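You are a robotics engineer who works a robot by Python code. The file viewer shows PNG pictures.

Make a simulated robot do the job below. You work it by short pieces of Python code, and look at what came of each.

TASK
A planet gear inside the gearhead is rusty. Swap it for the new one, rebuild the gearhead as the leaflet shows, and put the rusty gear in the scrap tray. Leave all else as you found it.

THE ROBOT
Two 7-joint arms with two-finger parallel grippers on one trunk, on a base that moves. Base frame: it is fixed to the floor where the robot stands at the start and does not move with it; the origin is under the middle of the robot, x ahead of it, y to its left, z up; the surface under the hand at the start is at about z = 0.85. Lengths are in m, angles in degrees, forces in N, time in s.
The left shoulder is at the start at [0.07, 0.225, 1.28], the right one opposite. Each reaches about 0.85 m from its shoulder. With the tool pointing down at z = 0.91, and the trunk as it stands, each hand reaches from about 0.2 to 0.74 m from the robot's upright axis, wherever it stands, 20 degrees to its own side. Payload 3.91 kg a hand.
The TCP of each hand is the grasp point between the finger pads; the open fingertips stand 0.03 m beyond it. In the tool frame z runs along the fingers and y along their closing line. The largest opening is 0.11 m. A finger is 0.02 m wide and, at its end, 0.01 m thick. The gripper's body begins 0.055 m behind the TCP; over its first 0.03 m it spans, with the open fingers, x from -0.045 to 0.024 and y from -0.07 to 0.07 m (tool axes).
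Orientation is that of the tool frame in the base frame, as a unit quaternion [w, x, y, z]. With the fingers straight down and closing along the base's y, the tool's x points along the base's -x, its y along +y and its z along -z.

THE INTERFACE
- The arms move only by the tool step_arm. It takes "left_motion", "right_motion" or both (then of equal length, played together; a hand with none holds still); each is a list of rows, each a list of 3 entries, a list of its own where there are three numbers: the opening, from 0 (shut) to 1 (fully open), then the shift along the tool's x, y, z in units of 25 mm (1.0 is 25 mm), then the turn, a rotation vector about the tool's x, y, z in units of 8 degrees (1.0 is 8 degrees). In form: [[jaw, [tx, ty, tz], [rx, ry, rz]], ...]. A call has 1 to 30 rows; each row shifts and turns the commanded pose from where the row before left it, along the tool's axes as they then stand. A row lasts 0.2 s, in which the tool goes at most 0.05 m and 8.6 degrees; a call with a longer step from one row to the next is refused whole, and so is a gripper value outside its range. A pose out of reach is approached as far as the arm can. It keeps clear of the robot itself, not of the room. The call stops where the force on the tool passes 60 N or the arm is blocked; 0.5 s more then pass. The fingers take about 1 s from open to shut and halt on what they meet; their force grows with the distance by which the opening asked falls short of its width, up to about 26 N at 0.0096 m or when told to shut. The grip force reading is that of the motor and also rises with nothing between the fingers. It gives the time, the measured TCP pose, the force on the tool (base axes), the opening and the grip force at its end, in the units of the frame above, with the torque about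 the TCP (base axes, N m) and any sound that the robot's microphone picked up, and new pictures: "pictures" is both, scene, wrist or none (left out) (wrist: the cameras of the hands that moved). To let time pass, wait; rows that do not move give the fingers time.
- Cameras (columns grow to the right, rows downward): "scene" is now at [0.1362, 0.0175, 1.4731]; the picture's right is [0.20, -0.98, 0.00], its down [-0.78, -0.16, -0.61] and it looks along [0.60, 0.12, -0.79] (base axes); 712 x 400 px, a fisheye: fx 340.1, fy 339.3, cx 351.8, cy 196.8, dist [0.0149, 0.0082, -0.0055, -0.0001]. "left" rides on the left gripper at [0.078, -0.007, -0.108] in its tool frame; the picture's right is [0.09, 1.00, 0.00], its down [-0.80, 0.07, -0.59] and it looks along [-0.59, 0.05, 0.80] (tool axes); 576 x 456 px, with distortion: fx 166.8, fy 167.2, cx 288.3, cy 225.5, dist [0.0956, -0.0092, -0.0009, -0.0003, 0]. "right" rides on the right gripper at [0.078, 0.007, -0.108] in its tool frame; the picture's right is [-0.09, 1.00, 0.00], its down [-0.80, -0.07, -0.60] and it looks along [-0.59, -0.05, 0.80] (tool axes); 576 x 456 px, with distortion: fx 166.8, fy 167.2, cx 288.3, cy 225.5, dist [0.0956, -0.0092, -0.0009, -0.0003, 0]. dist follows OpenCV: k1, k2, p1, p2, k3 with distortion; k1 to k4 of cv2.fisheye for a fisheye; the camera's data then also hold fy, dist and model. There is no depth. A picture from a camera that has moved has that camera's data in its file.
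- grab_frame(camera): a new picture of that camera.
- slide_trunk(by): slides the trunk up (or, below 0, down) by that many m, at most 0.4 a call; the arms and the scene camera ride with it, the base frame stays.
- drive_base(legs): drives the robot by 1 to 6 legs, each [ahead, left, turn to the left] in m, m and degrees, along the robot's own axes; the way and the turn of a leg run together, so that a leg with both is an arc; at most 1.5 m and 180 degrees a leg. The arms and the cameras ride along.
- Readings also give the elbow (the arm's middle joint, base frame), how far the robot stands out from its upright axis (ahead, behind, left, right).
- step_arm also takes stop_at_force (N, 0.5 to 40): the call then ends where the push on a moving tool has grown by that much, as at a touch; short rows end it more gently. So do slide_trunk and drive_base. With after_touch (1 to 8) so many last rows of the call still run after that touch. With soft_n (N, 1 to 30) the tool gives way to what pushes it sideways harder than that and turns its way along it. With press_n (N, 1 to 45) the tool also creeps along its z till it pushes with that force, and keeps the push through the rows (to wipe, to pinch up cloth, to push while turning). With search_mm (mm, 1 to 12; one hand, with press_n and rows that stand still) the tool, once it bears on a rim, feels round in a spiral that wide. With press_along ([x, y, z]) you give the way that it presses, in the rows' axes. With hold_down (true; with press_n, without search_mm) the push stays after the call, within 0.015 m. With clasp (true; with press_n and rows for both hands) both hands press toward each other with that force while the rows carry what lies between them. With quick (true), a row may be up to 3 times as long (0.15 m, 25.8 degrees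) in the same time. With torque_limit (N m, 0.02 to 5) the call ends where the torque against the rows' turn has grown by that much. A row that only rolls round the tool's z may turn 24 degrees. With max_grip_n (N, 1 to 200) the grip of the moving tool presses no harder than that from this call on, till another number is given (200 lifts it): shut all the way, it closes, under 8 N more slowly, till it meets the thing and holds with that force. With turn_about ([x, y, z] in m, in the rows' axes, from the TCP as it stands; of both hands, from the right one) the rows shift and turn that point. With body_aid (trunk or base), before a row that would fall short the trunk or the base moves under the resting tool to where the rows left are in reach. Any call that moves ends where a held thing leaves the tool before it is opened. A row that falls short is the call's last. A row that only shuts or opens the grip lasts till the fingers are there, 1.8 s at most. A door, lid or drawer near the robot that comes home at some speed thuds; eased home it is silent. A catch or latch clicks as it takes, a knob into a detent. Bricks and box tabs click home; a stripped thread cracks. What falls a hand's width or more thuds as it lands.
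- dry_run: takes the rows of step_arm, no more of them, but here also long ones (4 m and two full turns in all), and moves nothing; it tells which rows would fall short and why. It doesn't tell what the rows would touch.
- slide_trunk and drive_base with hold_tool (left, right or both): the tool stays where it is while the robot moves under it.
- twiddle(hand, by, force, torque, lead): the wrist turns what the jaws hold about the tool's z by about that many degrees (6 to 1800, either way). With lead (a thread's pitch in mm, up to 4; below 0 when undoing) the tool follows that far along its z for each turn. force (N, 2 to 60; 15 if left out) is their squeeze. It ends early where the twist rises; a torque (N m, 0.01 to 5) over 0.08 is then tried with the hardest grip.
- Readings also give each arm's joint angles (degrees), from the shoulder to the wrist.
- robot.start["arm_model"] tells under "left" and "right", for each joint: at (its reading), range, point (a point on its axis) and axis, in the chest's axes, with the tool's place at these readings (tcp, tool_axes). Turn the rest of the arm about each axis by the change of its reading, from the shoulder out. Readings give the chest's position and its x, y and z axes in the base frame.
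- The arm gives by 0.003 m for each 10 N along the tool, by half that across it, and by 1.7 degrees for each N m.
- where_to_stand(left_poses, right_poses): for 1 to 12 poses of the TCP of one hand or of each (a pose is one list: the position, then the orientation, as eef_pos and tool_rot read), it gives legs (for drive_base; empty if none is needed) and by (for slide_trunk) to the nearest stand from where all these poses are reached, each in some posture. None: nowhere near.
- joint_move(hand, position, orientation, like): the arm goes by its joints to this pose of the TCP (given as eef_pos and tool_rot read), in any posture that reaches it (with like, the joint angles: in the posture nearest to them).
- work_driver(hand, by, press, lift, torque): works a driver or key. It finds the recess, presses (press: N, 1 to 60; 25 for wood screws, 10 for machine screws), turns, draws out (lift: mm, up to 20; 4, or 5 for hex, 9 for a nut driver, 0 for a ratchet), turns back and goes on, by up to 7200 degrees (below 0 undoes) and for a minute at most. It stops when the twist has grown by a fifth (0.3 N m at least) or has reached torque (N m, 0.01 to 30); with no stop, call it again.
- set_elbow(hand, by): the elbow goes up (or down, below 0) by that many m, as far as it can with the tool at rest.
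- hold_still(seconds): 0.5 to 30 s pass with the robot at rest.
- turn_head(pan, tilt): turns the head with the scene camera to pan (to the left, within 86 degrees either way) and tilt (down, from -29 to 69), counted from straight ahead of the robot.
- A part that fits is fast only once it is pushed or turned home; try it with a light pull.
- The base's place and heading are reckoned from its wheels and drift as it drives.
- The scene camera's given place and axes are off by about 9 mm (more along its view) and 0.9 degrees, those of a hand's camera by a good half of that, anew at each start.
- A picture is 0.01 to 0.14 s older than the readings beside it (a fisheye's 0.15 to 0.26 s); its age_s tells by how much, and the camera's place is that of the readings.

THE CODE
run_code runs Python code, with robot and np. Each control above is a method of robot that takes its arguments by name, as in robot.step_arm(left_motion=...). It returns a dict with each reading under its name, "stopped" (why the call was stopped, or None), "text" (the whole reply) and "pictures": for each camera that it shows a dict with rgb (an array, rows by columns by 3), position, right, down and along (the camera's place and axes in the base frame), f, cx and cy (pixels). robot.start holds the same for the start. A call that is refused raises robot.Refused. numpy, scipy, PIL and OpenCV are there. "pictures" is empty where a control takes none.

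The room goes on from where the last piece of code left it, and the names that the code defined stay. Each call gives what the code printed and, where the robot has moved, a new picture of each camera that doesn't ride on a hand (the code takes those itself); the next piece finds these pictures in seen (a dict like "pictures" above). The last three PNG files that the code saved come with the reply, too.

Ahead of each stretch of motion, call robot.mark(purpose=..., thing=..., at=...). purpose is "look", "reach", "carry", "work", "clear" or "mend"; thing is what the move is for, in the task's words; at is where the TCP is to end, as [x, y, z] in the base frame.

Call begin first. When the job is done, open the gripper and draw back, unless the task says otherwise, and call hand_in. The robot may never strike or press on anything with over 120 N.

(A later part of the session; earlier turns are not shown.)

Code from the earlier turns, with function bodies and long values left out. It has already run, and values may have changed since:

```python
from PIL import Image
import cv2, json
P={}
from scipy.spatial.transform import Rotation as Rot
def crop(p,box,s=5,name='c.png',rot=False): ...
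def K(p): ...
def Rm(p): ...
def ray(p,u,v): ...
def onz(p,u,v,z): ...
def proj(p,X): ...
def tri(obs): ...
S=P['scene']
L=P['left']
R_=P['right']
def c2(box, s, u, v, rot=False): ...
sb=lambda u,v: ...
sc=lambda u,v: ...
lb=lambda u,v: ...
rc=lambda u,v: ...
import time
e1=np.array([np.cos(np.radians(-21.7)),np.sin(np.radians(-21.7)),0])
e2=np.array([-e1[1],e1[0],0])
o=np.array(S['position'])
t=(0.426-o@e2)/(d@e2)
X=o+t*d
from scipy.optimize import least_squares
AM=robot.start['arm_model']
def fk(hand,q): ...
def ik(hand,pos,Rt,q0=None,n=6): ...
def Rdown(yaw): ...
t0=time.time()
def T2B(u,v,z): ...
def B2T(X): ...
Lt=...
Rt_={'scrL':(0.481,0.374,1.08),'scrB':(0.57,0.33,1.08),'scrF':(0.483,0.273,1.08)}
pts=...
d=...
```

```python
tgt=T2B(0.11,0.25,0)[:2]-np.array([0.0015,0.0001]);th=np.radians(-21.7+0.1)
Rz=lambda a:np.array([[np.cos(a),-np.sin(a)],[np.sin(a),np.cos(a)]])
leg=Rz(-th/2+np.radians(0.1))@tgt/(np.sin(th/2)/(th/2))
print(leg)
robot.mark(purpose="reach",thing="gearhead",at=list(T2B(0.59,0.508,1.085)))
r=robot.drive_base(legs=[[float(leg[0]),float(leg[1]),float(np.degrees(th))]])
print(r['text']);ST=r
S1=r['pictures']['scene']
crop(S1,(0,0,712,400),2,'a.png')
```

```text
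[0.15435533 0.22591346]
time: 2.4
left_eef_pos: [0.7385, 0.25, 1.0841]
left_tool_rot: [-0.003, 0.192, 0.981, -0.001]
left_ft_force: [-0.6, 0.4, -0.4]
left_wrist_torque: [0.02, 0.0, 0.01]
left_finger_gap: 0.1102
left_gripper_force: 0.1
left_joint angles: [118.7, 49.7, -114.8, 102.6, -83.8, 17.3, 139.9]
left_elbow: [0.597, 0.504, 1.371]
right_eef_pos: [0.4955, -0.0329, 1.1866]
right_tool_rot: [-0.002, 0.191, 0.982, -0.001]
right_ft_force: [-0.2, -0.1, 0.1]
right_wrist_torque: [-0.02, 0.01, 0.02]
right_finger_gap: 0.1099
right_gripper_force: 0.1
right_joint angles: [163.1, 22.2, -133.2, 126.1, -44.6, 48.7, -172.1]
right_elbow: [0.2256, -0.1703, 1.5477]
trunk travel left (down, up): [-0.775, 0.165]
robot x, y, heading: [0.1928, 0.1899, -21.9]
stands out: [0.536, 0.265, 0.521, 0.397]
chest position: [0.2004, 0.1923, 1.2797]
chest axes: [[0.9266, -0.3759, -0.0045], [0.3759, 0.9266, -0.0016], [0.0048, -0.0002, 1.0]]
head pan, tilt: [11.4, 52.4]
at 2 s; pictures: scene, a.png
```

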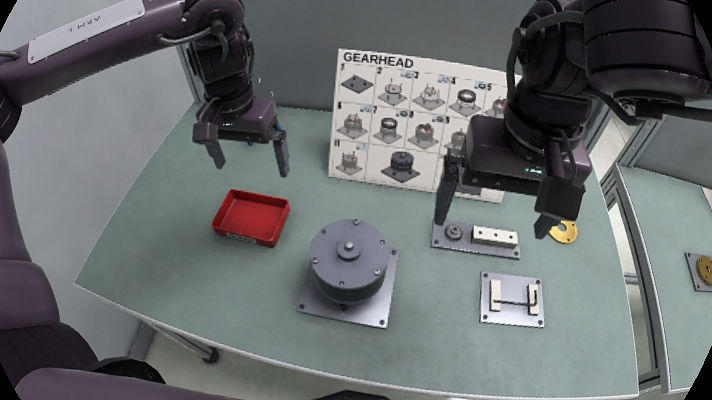

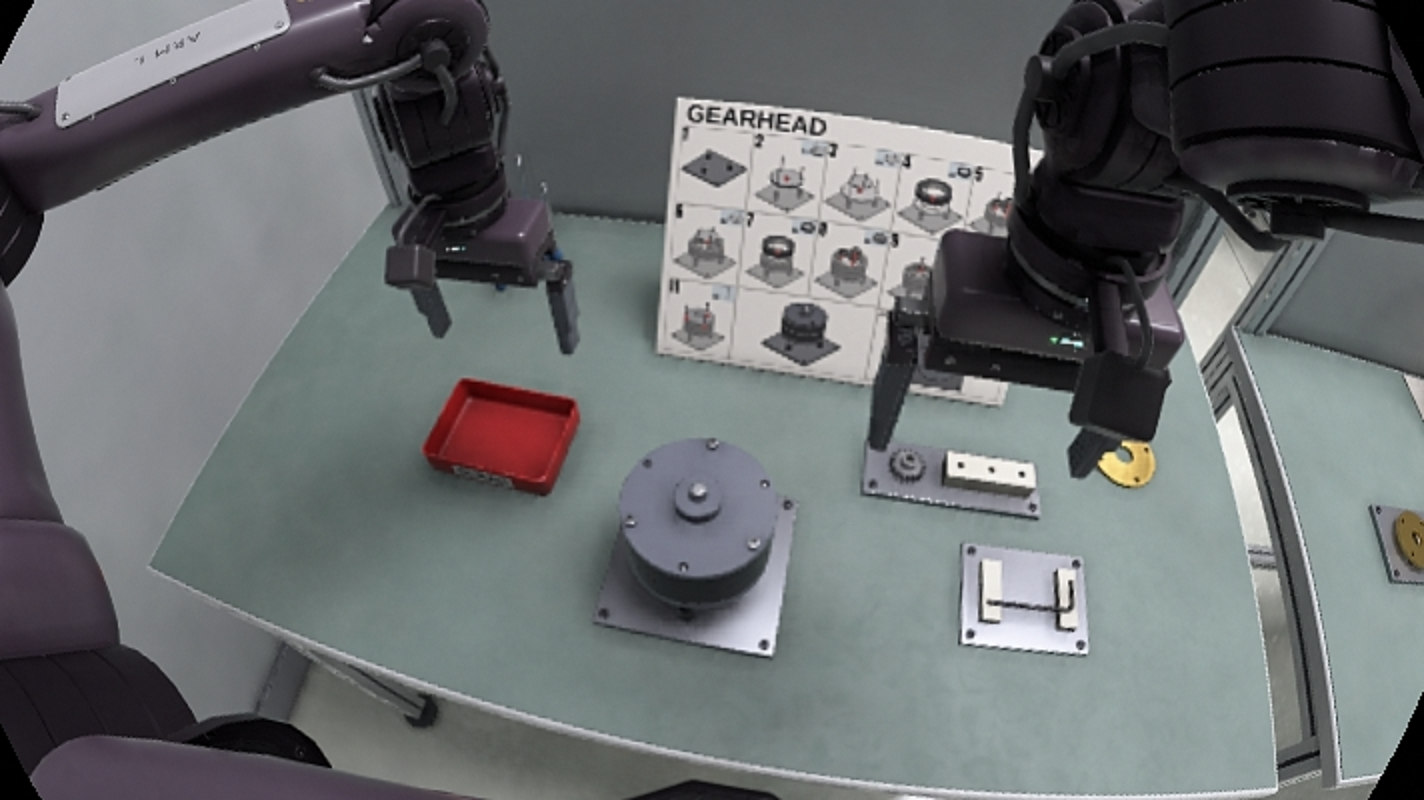

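```python
for c in ['left','right']:
    P[c+'1']=robot.grab_frame(camera=c)['pictures'][c]
X,e=tri([(S,401.5,20.5),(S1,338.7,48.3)]);print('TL',B2T(X),e)
X,e=tri([(S,370,124),(S1,328.5,176)]);print('BL',B2T(X),e)
def q2R(q): return Rot.from_quat([q[1],q[2],q[3],q[0]]).as_matrix()
def R2q(R):
    q=Rot.from_matrix(R).as_quat();return [float(q[3]),float(q[0]),float(q[1]),float(q[2])]
RT=np.array([e1,e2,[0,0,1]]).T   # table->base
def rz(a): return Rot.from_euler('z',a,degrees=True).as_matrix()
def ry(a): return Rot.from_euler('y',a,degrees=True).as_matrix()
def rx(a): return Rot.from_euler('x',a,degrees=True).as_matrix()
def Rd(yaw,pitch=0): # table-relative; pitch>0: tool leans forward (away from camera side)
    return RT@rz(yaw)@ry(-pitch)@np.diag([-1.,1,-1])
print(ST['chest axes'])
def chest(st=None):
    st=st or ST
    A=np.array(st['chest axes'])
    hd=np.radians(st['robot x, y, heading'][2])
    R=A.T if abs(np.arctan2(A[0,1],A[0,0])-hd)<0.05 else A
    return np.array(st['chest position']),R
def ikb(hand,pos,R,q0=None,n=4,dz=0):
    c,Rc=chest();c=c+[0,0,dz]
    q,e=ik(hand,Rc.T@(pos-c),Rc.T@R,q0,n);return q.round(0),round(e,1)
c,Rc=chest()
p,R,_=fk('left',ST['left_joint angles']);print(c+Rc@p,ST['left_eef_pos'])
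for yaw in [-90,90]:
    print('pick',yaw,ikb('right',T2B(0.511,-0.012,0.89),Rd(yaw)))
for pos in [(0.50,0.15,1.10)]:
  for yaw in [0,30,60,90]:
    for tilt in [90,60]:
      for camup in [0,1]:
        Rg=Rd(yaw,tilt); k=Rg[:,0].copy()
        if camup: Rg=Rg@rz(180)
        print(yaw,tilt,'camup',camup,'R',ikb('right',T2B(*pos),Rg))
      zg=Rg[:,2]
      for sg in [1,-1]:
        y=sg*zg;RL=np.array([np.cross(y,k),y,k]).T
        print('      L',sg,B2T(RL[:,0]).round(2),ikb('left',T2B(*pos)-0.065*k,RL))
```

```text
TL [0.91398448 0.42759108 1.112848  ] [array([ 0.3, -0.4]), array([-0.3,  0.6])]
BL [0.76704605 0.42685115 0.84744094] [array([ 0.1, -0.1]), array([-0.1,  0.2])]
[[0.9266, -0.3759, -0.0045], [0.3759, 0.9266, -0.0016], [0.0048, -0.0002, 1.0]]
[0.73470636 0.25205518 1.08683416] [0.7385, 0.25, 1.0841]
pick -90 (array([  -6.,    4.,    1.,  115.,   13., -110.,   77.]), np.float64(0.0))
pick 90 (array([  79.,   60., -101.,  110.,  -72.,  -12.,   48.]), np.float64(0.0))
0 90 camup 0 R (array([-19.,  25., -58., 141.,  61.,  -6., -20.]), np.float64(0.0))
0 90 camup 1 R (array([-28.,  19., -50., 142.,  51.,  -4., 158.]), np.float64(0.0))
      L 1 [0. 1. 0.] (array([-62., 147.,  88., 122., -70.,  24.,  97.]), np.float64(141.9))
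      L -1 [-0. -1.  0.] (array([ 137.,   -5., -110.,   93.,  -61.,   45.,  -78.]), np.float64(0.0))
0 60 camup 0 R (array([-14., -12., -54., 144.,  84., -35., -69.]), np.float64(15.8))
0 60 camup 1 R (array([-14., -12., -54., 144.,  84., -35., 111.]), np.float64(15.7))
      L 1 [-0.  1.  0.] (array([ 132.,  -15., -134.,   70.,  -35.,   85.,  104.]), np.float64(0.0))
      L -1 [ 0. -1.  0.] (array([ 132.,  -15., -134.,   71.,  -33.,   85.,  -75.]), np.float64(0.0))
30 90 camup 0 R (array([  52.,   70., -118.,  144.,   61.,  -14.,   31.]), np.float64(0.0))
30 90 camup 1 R (array([  53.,   70., -118.,  144.,   61.,  -14., -149.]), np.float64(0.0))
      L 1 [-0.5   0.87  0.  ] (array([ 135.,   -5., -109.,   92.,  -64.,   44.,  131.]), np.float64(0.0))
      L -1 [ 0.5  -0.87  0.  ] (array([ 137.,   -5., -110.,   93.,  -61.,   45.,  -48.]), np.float64(0.0))
30 60 camup 0 R (array([ -7.,  -4.,   9., 144., -84., -57.,  57.]), np.float64(31.1))
30 60 camup 1 R (array([  -7.,   -4.,    9.,  144.,  -84.,  -57., -123.]), np.float64(31.1))
      L 1 [-0.5   0.87  0.  ] (array([ 120.,    4., -111.,   80.,  -62.,   61.,  116.]), np.float64(0.0))
      L -1 [ 0.5  -0.87 -0.  ] (array([ 133.,    1., -131.,   88.,  -16.,   68.,  -33.]), np.float64(0.0))
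60 90 camup 0 R (array([ 28.,  85., -71., 135.,  19.,  17.,  56.]), np.float64(0.0))
60 90 camup 1 R (array([  33.,   85.,  -76.,  135.,   20.,   17., -124.]), np.float64(0.0))
      L 1 [-0.87  0.5   0.  ] (array([ 133.,   -5., -106.,   91.,  -68.,   42.,  158.]), np.float64(0.0))
      L -1 [ 0.87 -0.5   0.  ] (array([ 140.,   -6., -114.,   94.,  -55.,   47.,  -15.]), np.float64(0.0))
60 60 camup 0 R (array([ -1.,  54.,   3., 141., -60.,  -7.,  69.]), np.float64(0.0))
60 60 camup 1 R (array([  18.,   84.,  -29.,  143.,  -29.,   -1., -103.]), np.float64(0.0))
      L 1 [-0.87  0.5   0.  ] (array([110.,  21., -94.,  98., -63.,  37., 150.]), np.float64(0.0))
      L -1 [ 0.87 -0.5   0.  ] (array([ 118.,   20., -104.,  100.,  -51.,   42.,  -24.]), np.float64(0.0))
90 90 camup 0 R (array([  7.,  61., -20., 117., -40.,  45.,  44.]), np.float64(0.0))
90 90 camup 1 R (array([  51.,   77.,  -78.,  119.,   -4.,   49., -121.]), np.float64(0.0))
      L 1 [-1.  0.  0.] (array([  24.,  -22.,  -41.,  101.,   -0., -115.,   46.]), np.float64(135.2))
      L -1 [ 1. -0.  0.] (array([-62., 147.,  88., 122., -70.,  24.,   7.]), np.float64(141.9))
90 60 camup 0 R (array([ 54.,  74., -58., 125., -45.,  30.,  58.]), np.float64(0.0))
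90 60 camup 1 R (array([  66.,   76.,  -71.,  126.,  -41.,   31., -121.]), np.float64(0.0))
      L 1 [-1.  0.  0.] (array([ 138.,   22., -122.,  117.,  -25.,   27., -160.]), np.float64(0.0))
      L -1 [ 1. -0.  0.] (array([-66., 147.,  84., 119., -52.,  20.,   8.]), np.float64(19.8))
at 2 s; pictures: none, as the robot has not moved
```

```python
from scipy.spatial.transform import Slerp
def pose(hand,st=None):
    st=st or ST
    return np.array(st[hand+'_eef_pos'],float),q2R(st[hand+'_tool_rot'])
JAW={'left':1.0,'right':1.0}
def plan(hand,wps,n=None,v=0.04,w=7.5,start=None,ease=True):
    """wps: list of (pos,R,jaw or None). returns list of (p,R,jaw)"""
    p0,R0=start[:2] if start else pose(hand); j0=start[2] if start else JAW[hand]
    Ps=[p0];Rs=[R0];Js=[j0];T=[0]
    for wp in wps:
        p=np.array(wp[0],float) if wp[0] is not None else Ps[-1];R=wp[1] if wp[1] is not None else Rs[-1]
        j=wp[2] if len(wp)>2 and wp[2] is not None else Js[-1]
        vv=wp[3] if len(wp)>3 else v
        a=np.degrees(Rot.from_matrix(Rs[-1].T@R).magnitude())
        T.append(T[-1]+max(np.linalg.norm(p-Ps[-1])/vv,a/w,abs(j-Js[-1])/0.25,1e-3));Ps.append(p);Rs.append(R);Js.append(j)
    T=np.array(T);nmin=int(np.ceil(T[-1]))+(1 if ease and T[-1]>1.5 else 0)
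    n=max(n or 0,nmin)
    wts=np.ones(n)
    if ease and n>2: wts[0]=wts[-1]=0.5
    s=np.cumsum(wts)/wts.sum()*T[-1];s[-1]=T[-1]
    sl=Slerp(T,Rot.from_matrix(np.array(Rs)));Ps=np.array(Ps)
    out=[(p0,R0,j0)]
    for t in s:
        out.append((np.array([np.interp(t,T,Ps[:,i]) for i in range(3)]),sl(t).as_matrix(),float(np.interp(t,T,Js))))
    return out
def rows(tr):
    o=[]
    for (p,R,_),(p2,R2,j) in zip(tr[:-1],tr[1:]):
        o.append([float(np.clip(j,0,1)),[float(x) for x in R.T@(p2-p)/0.025],[float(x) for x in np.degrees(Rot.from_matrix(R.T@R2).as_rotvec())/8]])
    return o
def both(Lw=None,Rw=None,**kw):
    n=0
    for h,w in (('left',Lw),('right',Rw)):
        if w: n=max(n,len(plan(h,w,**kw))-1)
    a={}
    for h,w in (('left',Lw),('right',Rw)):
        if w: a[h+'_motion']=rows(plan(h,w,n=n,**kw))
    return a
def brief(r):
    if r.get('stopped'): print('STOPPED:',r['stopped'])
    for h in ['left','right']:
        p,R=pose(h,r)
        print(h,'T',B2T(p).round(4),'z',B2T(R[:,2]).round(3),'x',B2T(R[:,0]).round(3),'F',r[h+'_ft_force'],'M',r[h+'_wrist_torque'],'gap',r[h+'_finger_gap'],'gf',r[h+'_gripper_force'],'q',r[h+'_joint angles'])
    known=set(robot.start.keys())
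    ex={k:v for k,v in r.items() if k not in known}
    print('t',r['time'],'chest z',r['chest position'][2],ex if ex else '')
def run(a,show=True,**kw):
    global ST
    n=len(next(iter(a.values())))
    k=int(np.ceil(n/30));cuts=np.linspace(0,n,k+1).astype(int)
    for i in range(k):
        b={h:m[cuts[i]:cuts[i+1]] for h,m in a.items()}
        r=robot.step_arm(**b,**kw);ST=r
        for h,m in b.items(): JAW[h.split('_')[0]]=m[-1][0]
        if r['stopped']: break
    if show: brief(r)
    return r
def dry(a):
    r=robot.dry_run(**{h:m[:30] for h,m in a.items()});print(len(next(iter(a.values()))),'rows:',r['text'])
def cam(c): return robot.grab_frame(camera=c)['pictures'][c]
look=T2B(0.773,0.307,1.045)
a=both(Lw=[(look,Rd(0,48),1.0)]);dry(a)
```

```text
8 rows: every row is in reach
at 2 s; pictures: scene
```

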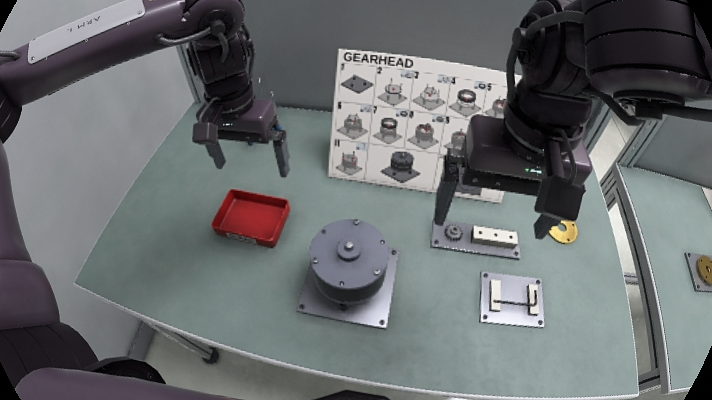

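```python
robot.mark(purpose="look",thing="leaflet",at=list(look))
r=run(a)
Lf=cam('left')
crop(Lf,(0,0,576,456),2,'a.png',rot=True)
def warp(p,O,ax,ay,w,h,ppm,name=None):
    xs,ys=np.meshgrid(np.arange(int(w*ppm))/ppm,np.arange(int(h*ppm))/ppm)
    X=O+xs[...,None]*ax+ys[...,None]*ay
    uv=proj(p,X.reshape(-1,3)).reshape(xs.shape+(2,)).astype(np.float32)
    im=cv2.remap(p['rgb'],uv[...,0],uv[...,1],cv2.INTER_CUBIC)
    if name: Image.fromarray(im).save(name)
    return im
TL=T2B(0.914,0.4275,1.113);BL=T2B(0.767,0.427,0.85);ay=(BL-TL)/np.linalg.norm(BL-TL)
_=warp(Lf,TL+0.01*e2-0.01*ay,-e2,ay,0.45,0.32,3400,'b.png')
```

```text
left T [0.7717 0.3059 1.0467] z [ 0.742  0.003 -0.67 ] x [-0.67   0.001 -0.742] F [0.8, 0.4, -0.6] M [0.01, 0.01, 0.03] gap 0.1102 gf 0.0 q [100.8, 20.2, -112.5, 87.5, -52.1, -33.3, 153.4]
right T [0.4707 0.1493 1.1871] z [-0.002 -0.    -1.   ] x [-1.     0.008  0.002] F [0.9, 0.3, -0.3] M [0.01, 0.0, 0.01] gap 0.1099 gf 0.0 q [162.8, 22.3, -133.2, 126.4, -44.4, 48.2, -171.9]
t 4.9 chest z 1.282 {"left joints allow a turn about the tool's z of": [350.0, -190.0]}
at 5 s; pictures: scene, a.png, b.png
```

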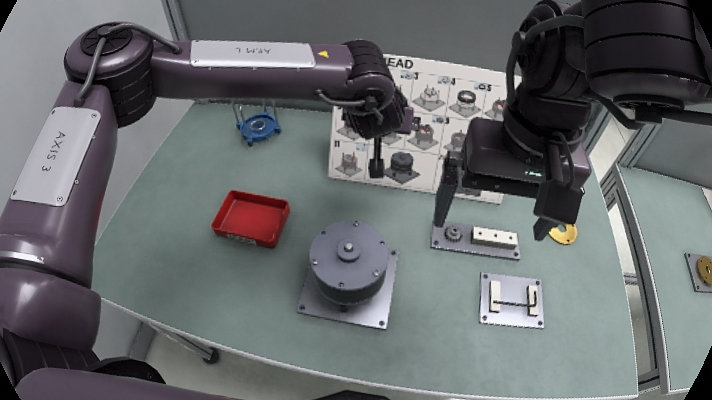

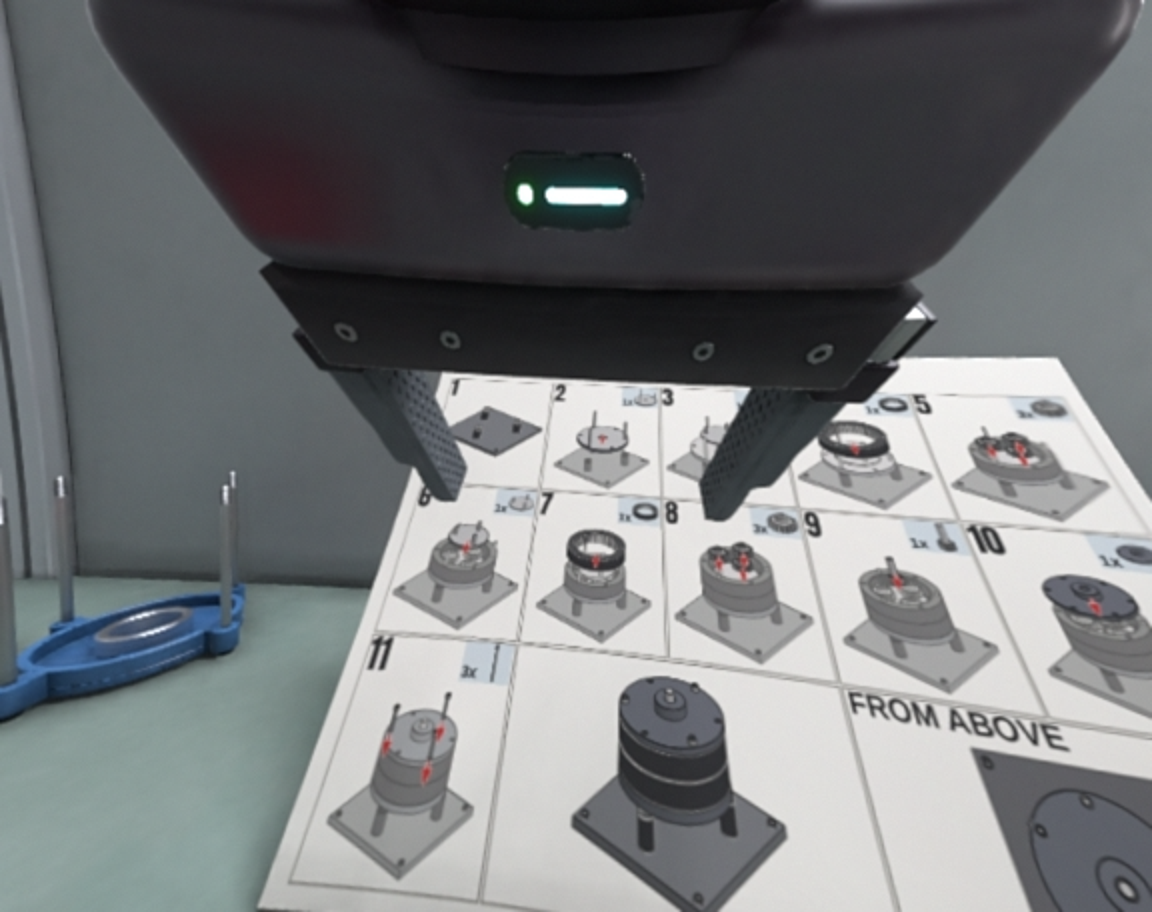

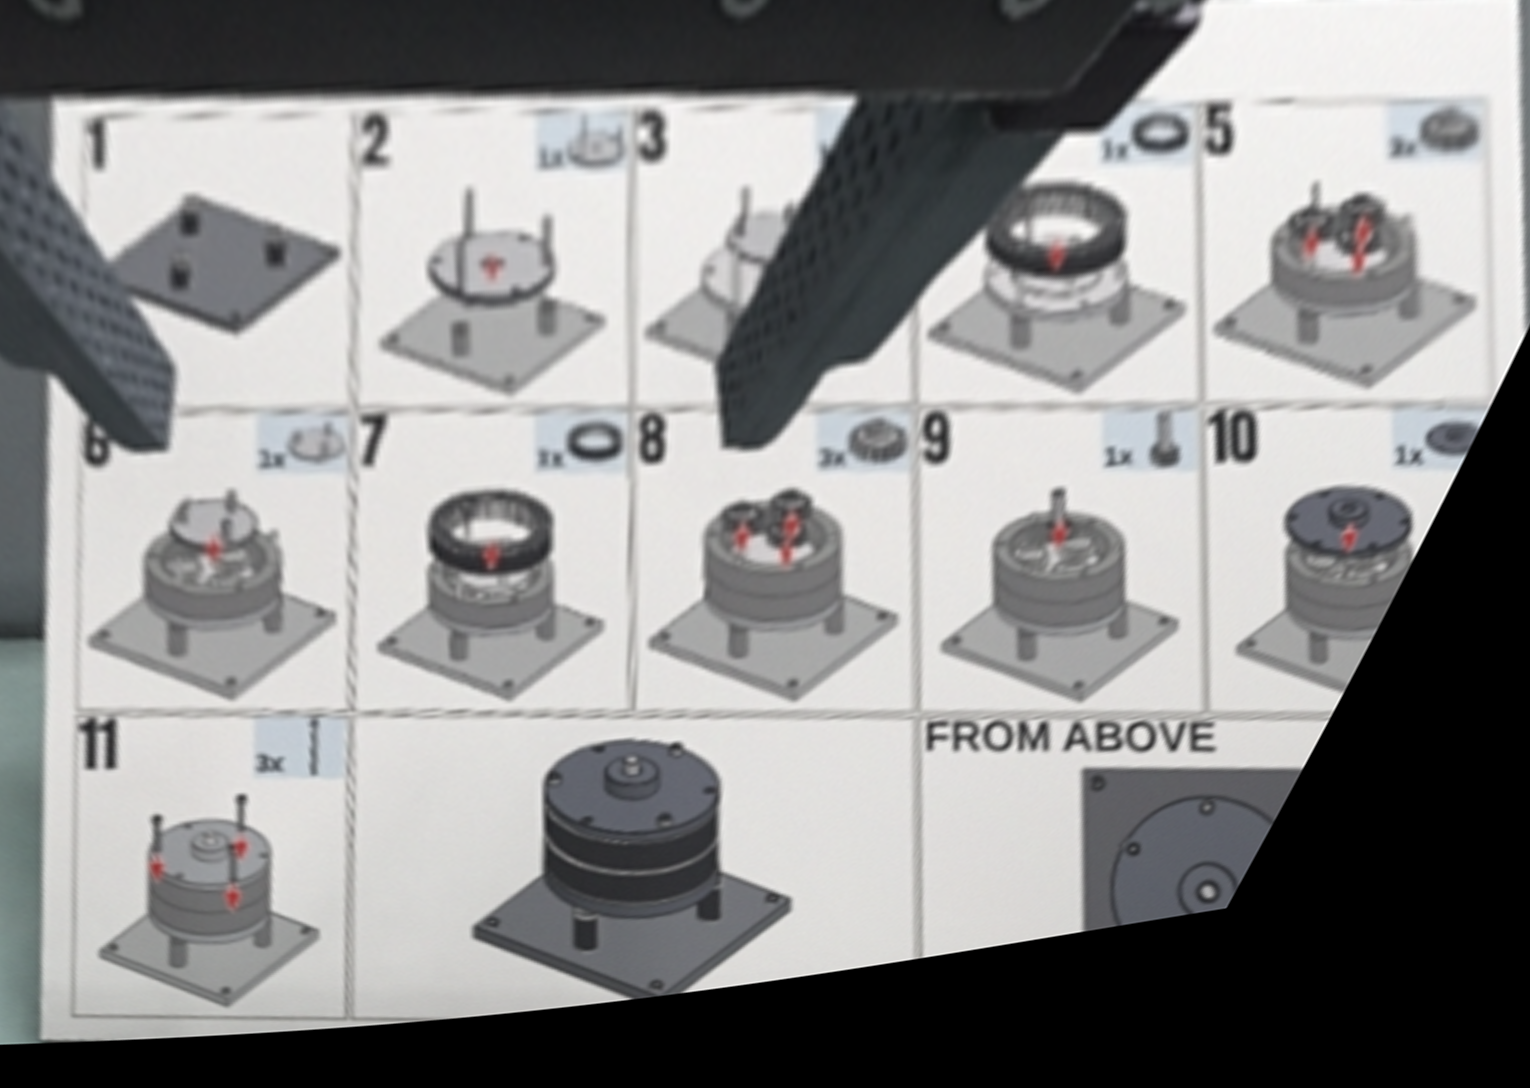

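```python
fr=[cam('left')['rgb'].astype(float) for i in range(6)]
Lf2=dict(Lf);Lf2['rgb']=np.clip(np.mean(fr,0),0,255).astype(np.uint8)
O=TL+0.01*e2-0.01*ay
warp(Lf2,O-e2*0.02+ay*0.205,-e2,ay,0.23,0.10,6500,'a.png')
warp(Lf2,O-e2*0.02+ay*0.115,-e2,ay,0.25,0.095,6200,'b.png')
warp(Lf2,O-e2*0.265+ay*0.025,-e2,ay,0.18,0.19,6200,'c.png');
```

```text
at 5 s; pictures: a.png, b.png, c.png
```

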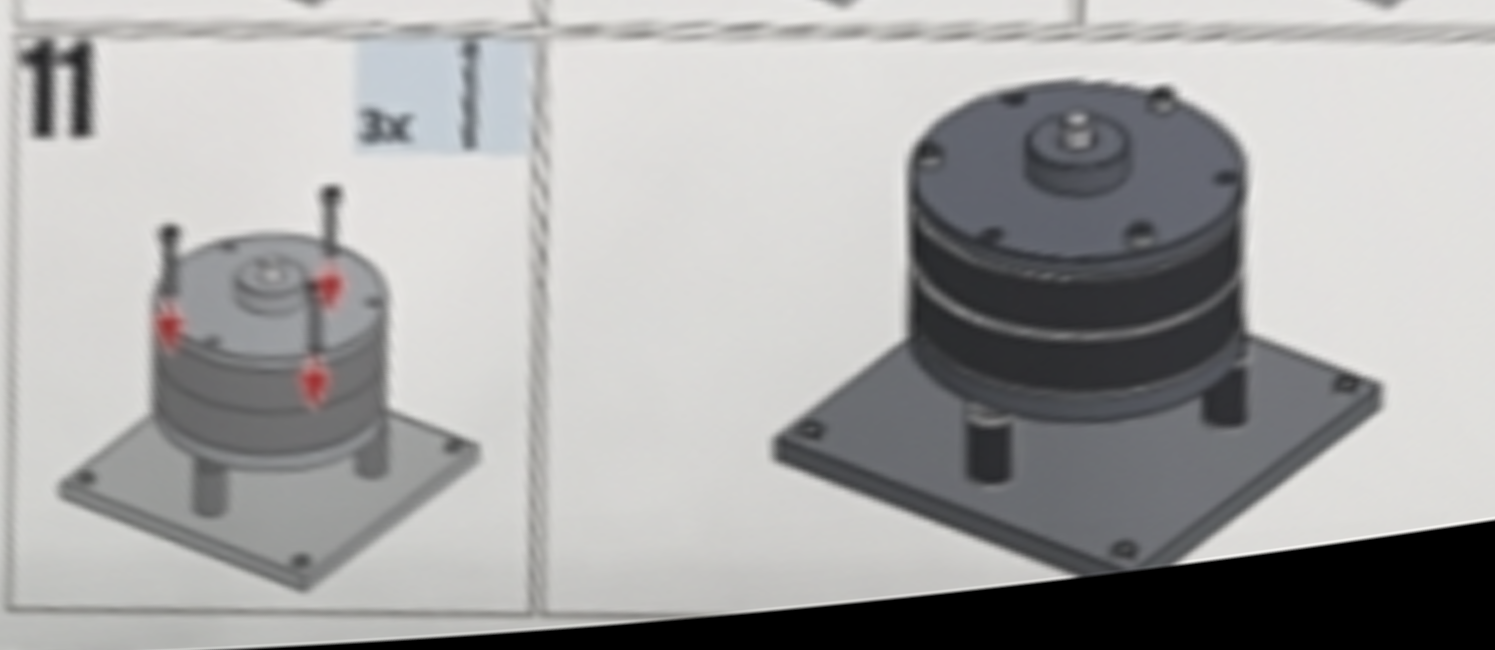

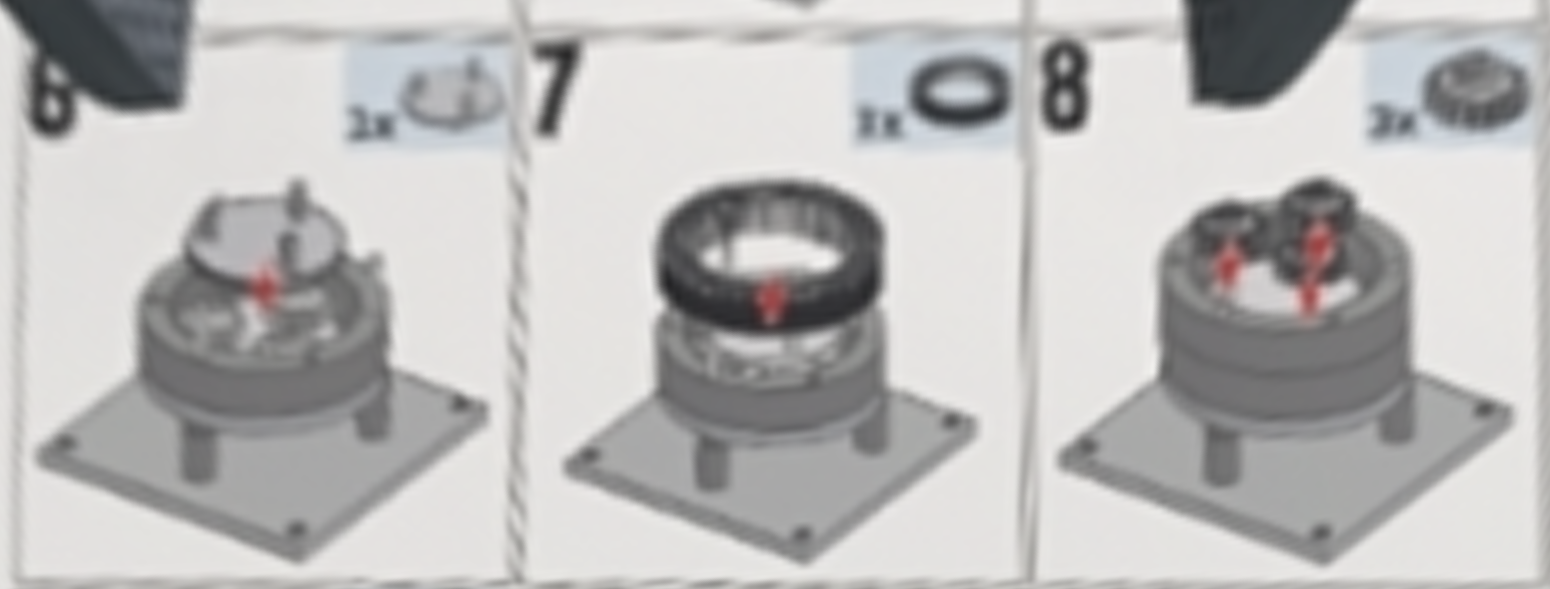

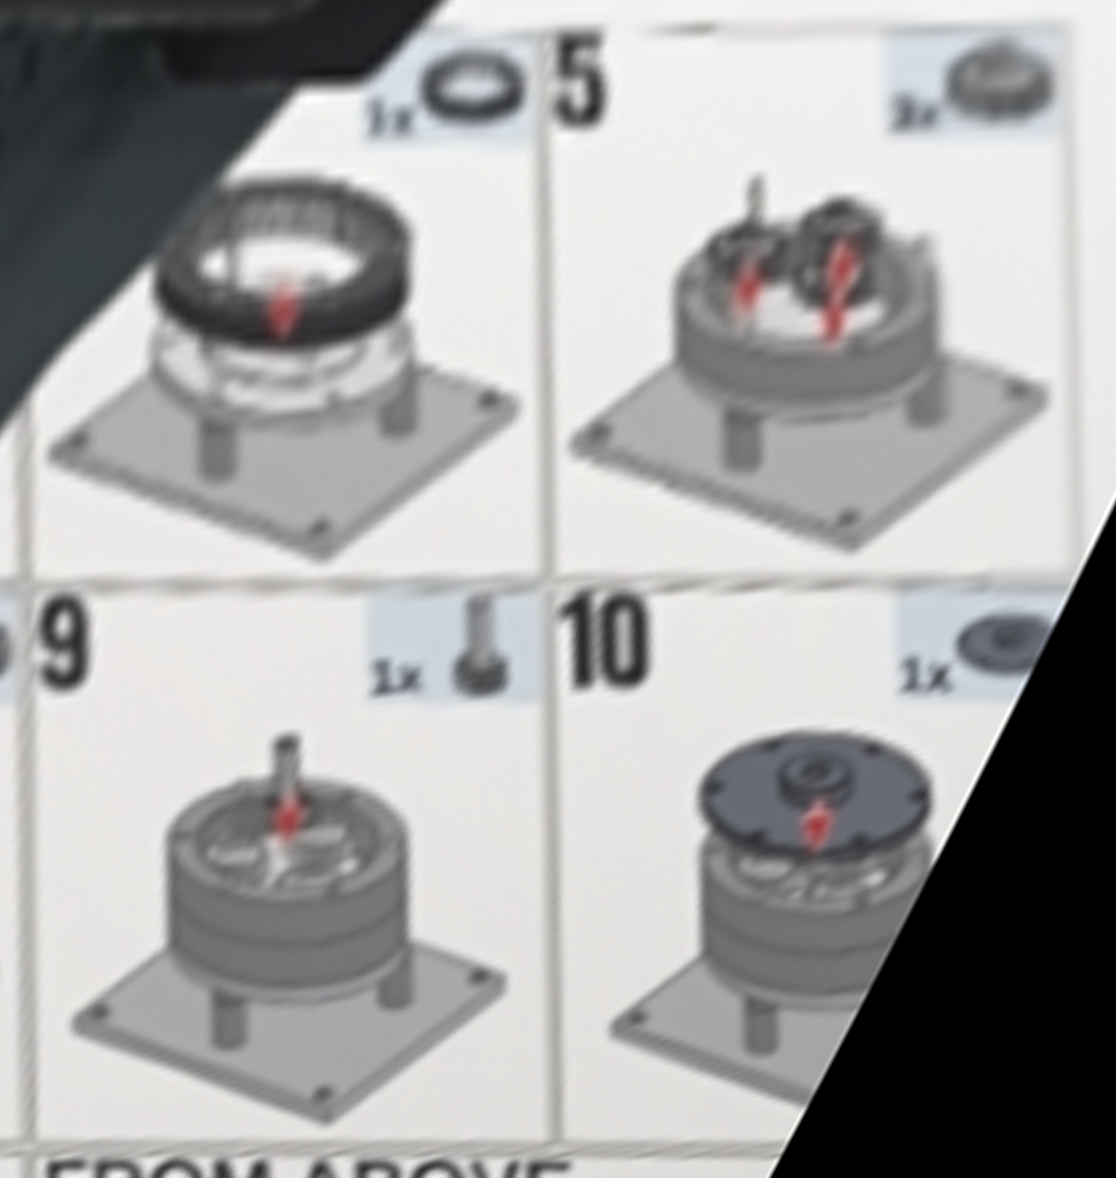

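```python
S2=seen['scene']
top=lambda p,u0,v0,du,dv,z,ppm,name=None: warp(p,T2B(u0+du/2,v0+dv/2,z),-e2,-e1,dv,du,ppm,name)
top(S2,0.511,-0.012,0.16,0.16,0.868,5000,'a.png')
for uv in [(492.5,301.7),(536,304.5),(536,290)]: print(B2T(onz(S2,*uv,0.868)).round(4))
pre=T2B(0.508,0.0,0.945)
a=both(Lw=[(T2B(0.66,0.33,1.10),Rd(-30,20),0.8),(T2B(0.53,0.36,1.09),Rd(-90),0.6)],Rw=[(T2B(0.495,0.04,1.06),Rd(-60),0.6),(pre,Rd(-90),0.3)])
dry(a)
```

```text
[0.5008 0.0353 0.868 ]
[ 0.5042 -0.0621  0.868 ]
[ 0.5367 -0.0642  0.868 ]
15 rows: every row is in reach
at 5 s; pictures: scene, a.png
```

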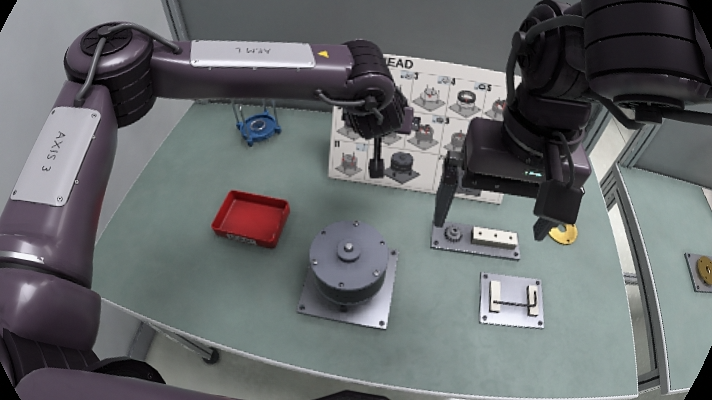

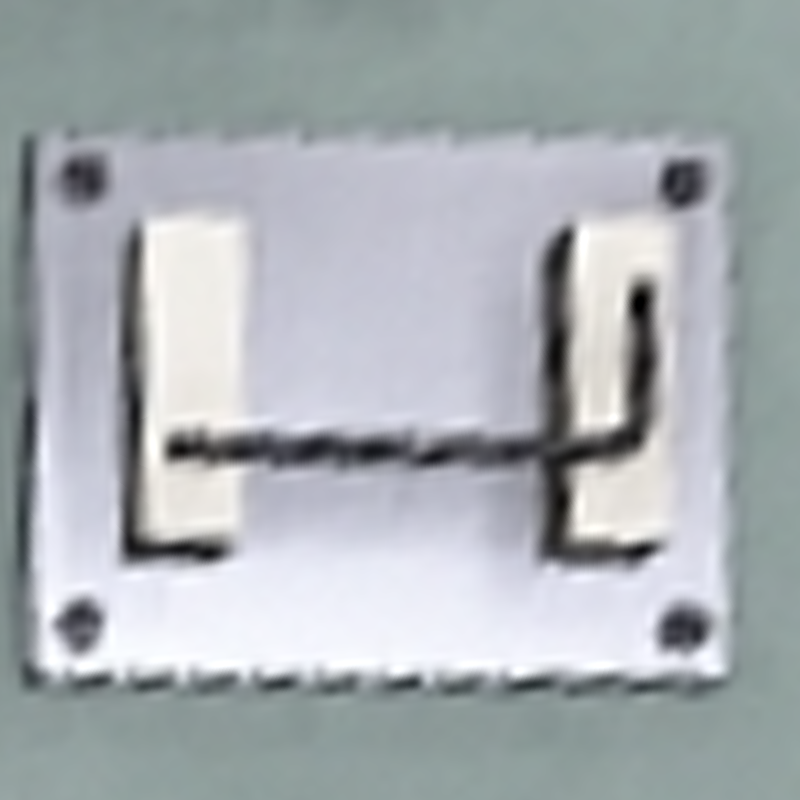

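```python
R1=cam('right')
pre=T2B(0.503,0.002,0.935)
a=both(Lw=[(T2B(0.66,0.33,1.10),Rd(-30,20),0.8),(T2B(0.53,0.36,1.09),Rd(-90),0.6)],Rw=[(T2B(0.495,0.04,1.06),Rd(-60),0.7),(pre,Rd(-90),0.4)])
robot.mark(purpose="reach",thing="hex key",at=list(pre))
r=run(a)
def camavg(c,n=4):
    p=cam(c);fr=[p['rgb'].astype(float)]+[cam(c)['rgb'].astype(float) for i in range(n-1)]
    p=dict(p);p['rgb']=np.clip(np.mean(fr,0)+.5,0,255).astype(np.uint8);p['hand']=c
    if c!='scene': p['tp'],p['tR']=pose(c)
    return p
R2=camavg('right');L2=camavg('left')
crop(R2,(130,20,450,290),4,'a.png');crop(L2,(130,20,450,290),4,'b.png')
```

```text
left T [0.5307 0.3594 1.0906] z [ 0.003  0.001 -1.   ] x [0.003 1.    0.001] F [-0.5, 0.2, -0.2] M [0.01, -0.03, 0.02] gap 0.0661 gf 0.2 q [124.9, 32.0, -115.7, 116.5, -71.4, 22.9, 82.0]
right T [0.5043 0.0039 0.9355] z [ 0.  0. -1.] x [-0.002  1.     0.   ] F [-0.8, -0.4, 0.2] M [0.01, -0.01, 0.0] gap 0.0441 gf 0.0 q [103.3, 55.9, -122.9, 117.9, -67.1, -3.7, -121.3]
t 9.5 chest z 1.2819 {"left joints allow a turn about the tool's z of": [260.0, -90.0], "right joints allow a turn about the tool's z of": [290.0, -50.0]}
at 10 s; pictures: scene, a.png, b.png
```

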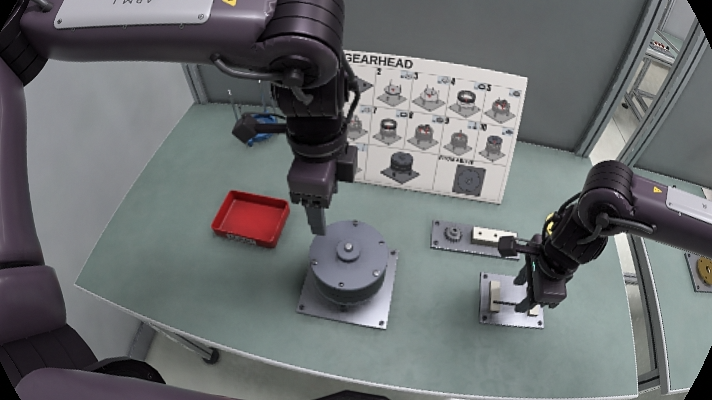

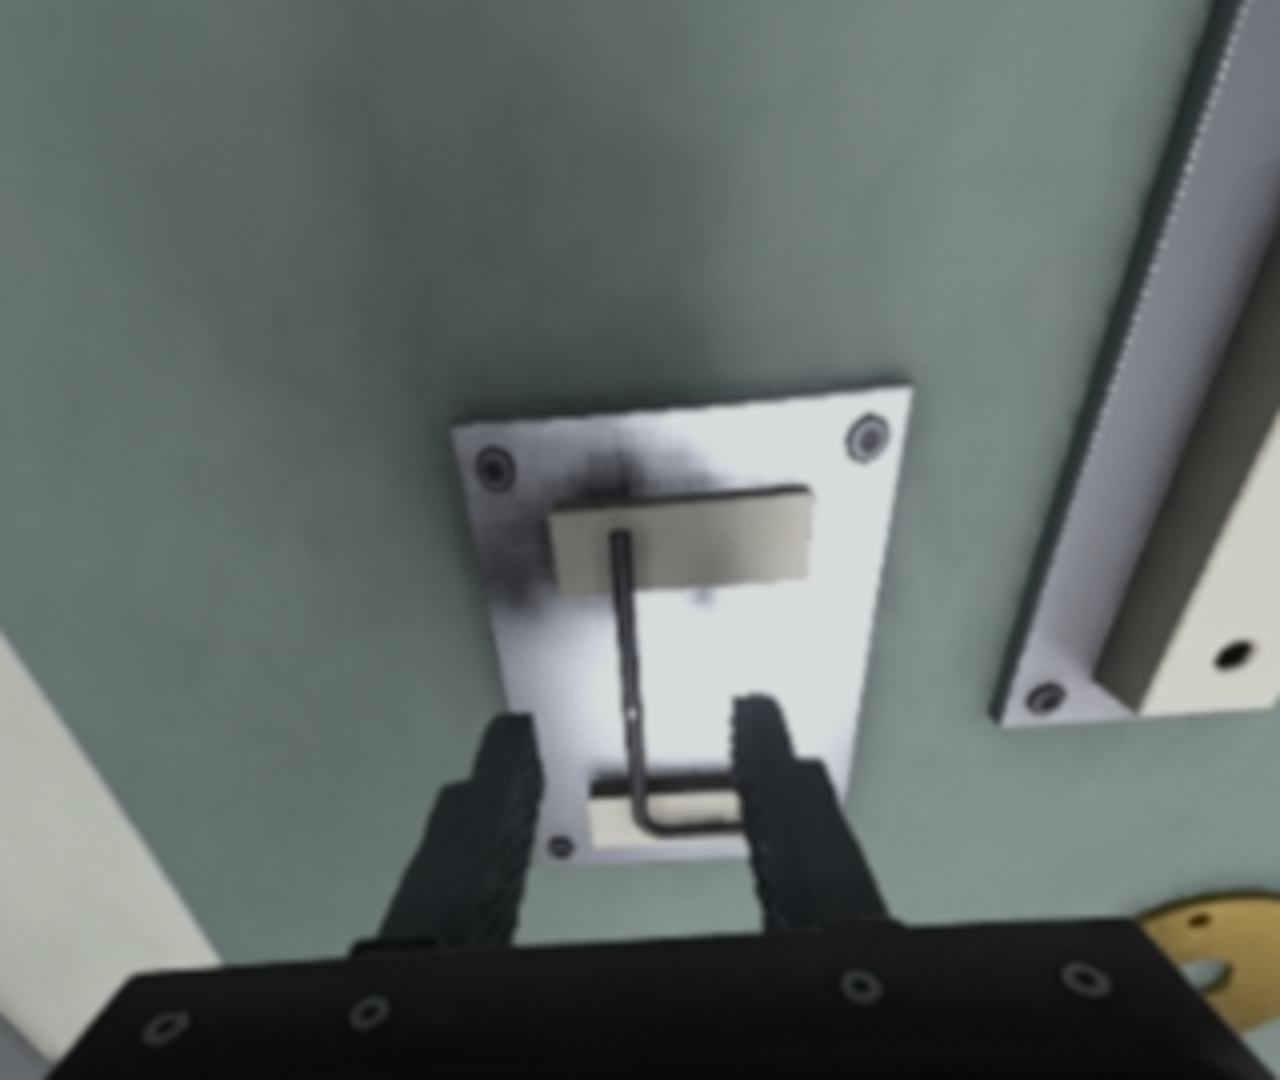

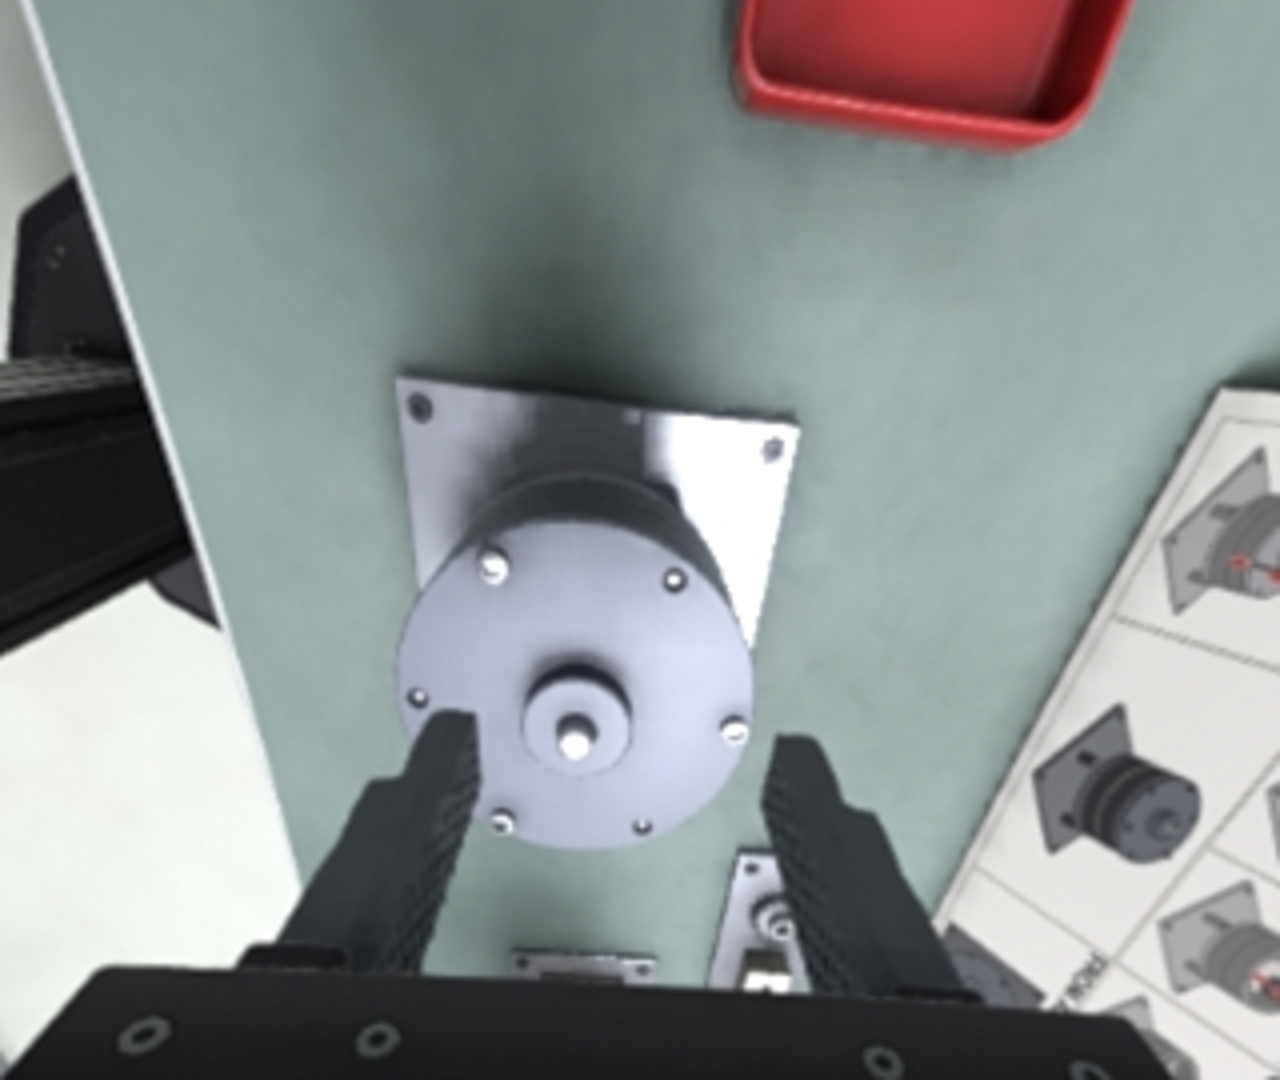

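```python
crop(R1,(150,90,420,270),5,'a.png');crop(P['left1'],(0,20,300,260),5,'b.png');crop(S1,(285,205,555,335),6,'c.png')
```

```text
at 10 s; pictures: a.png, b.png, c.png
```

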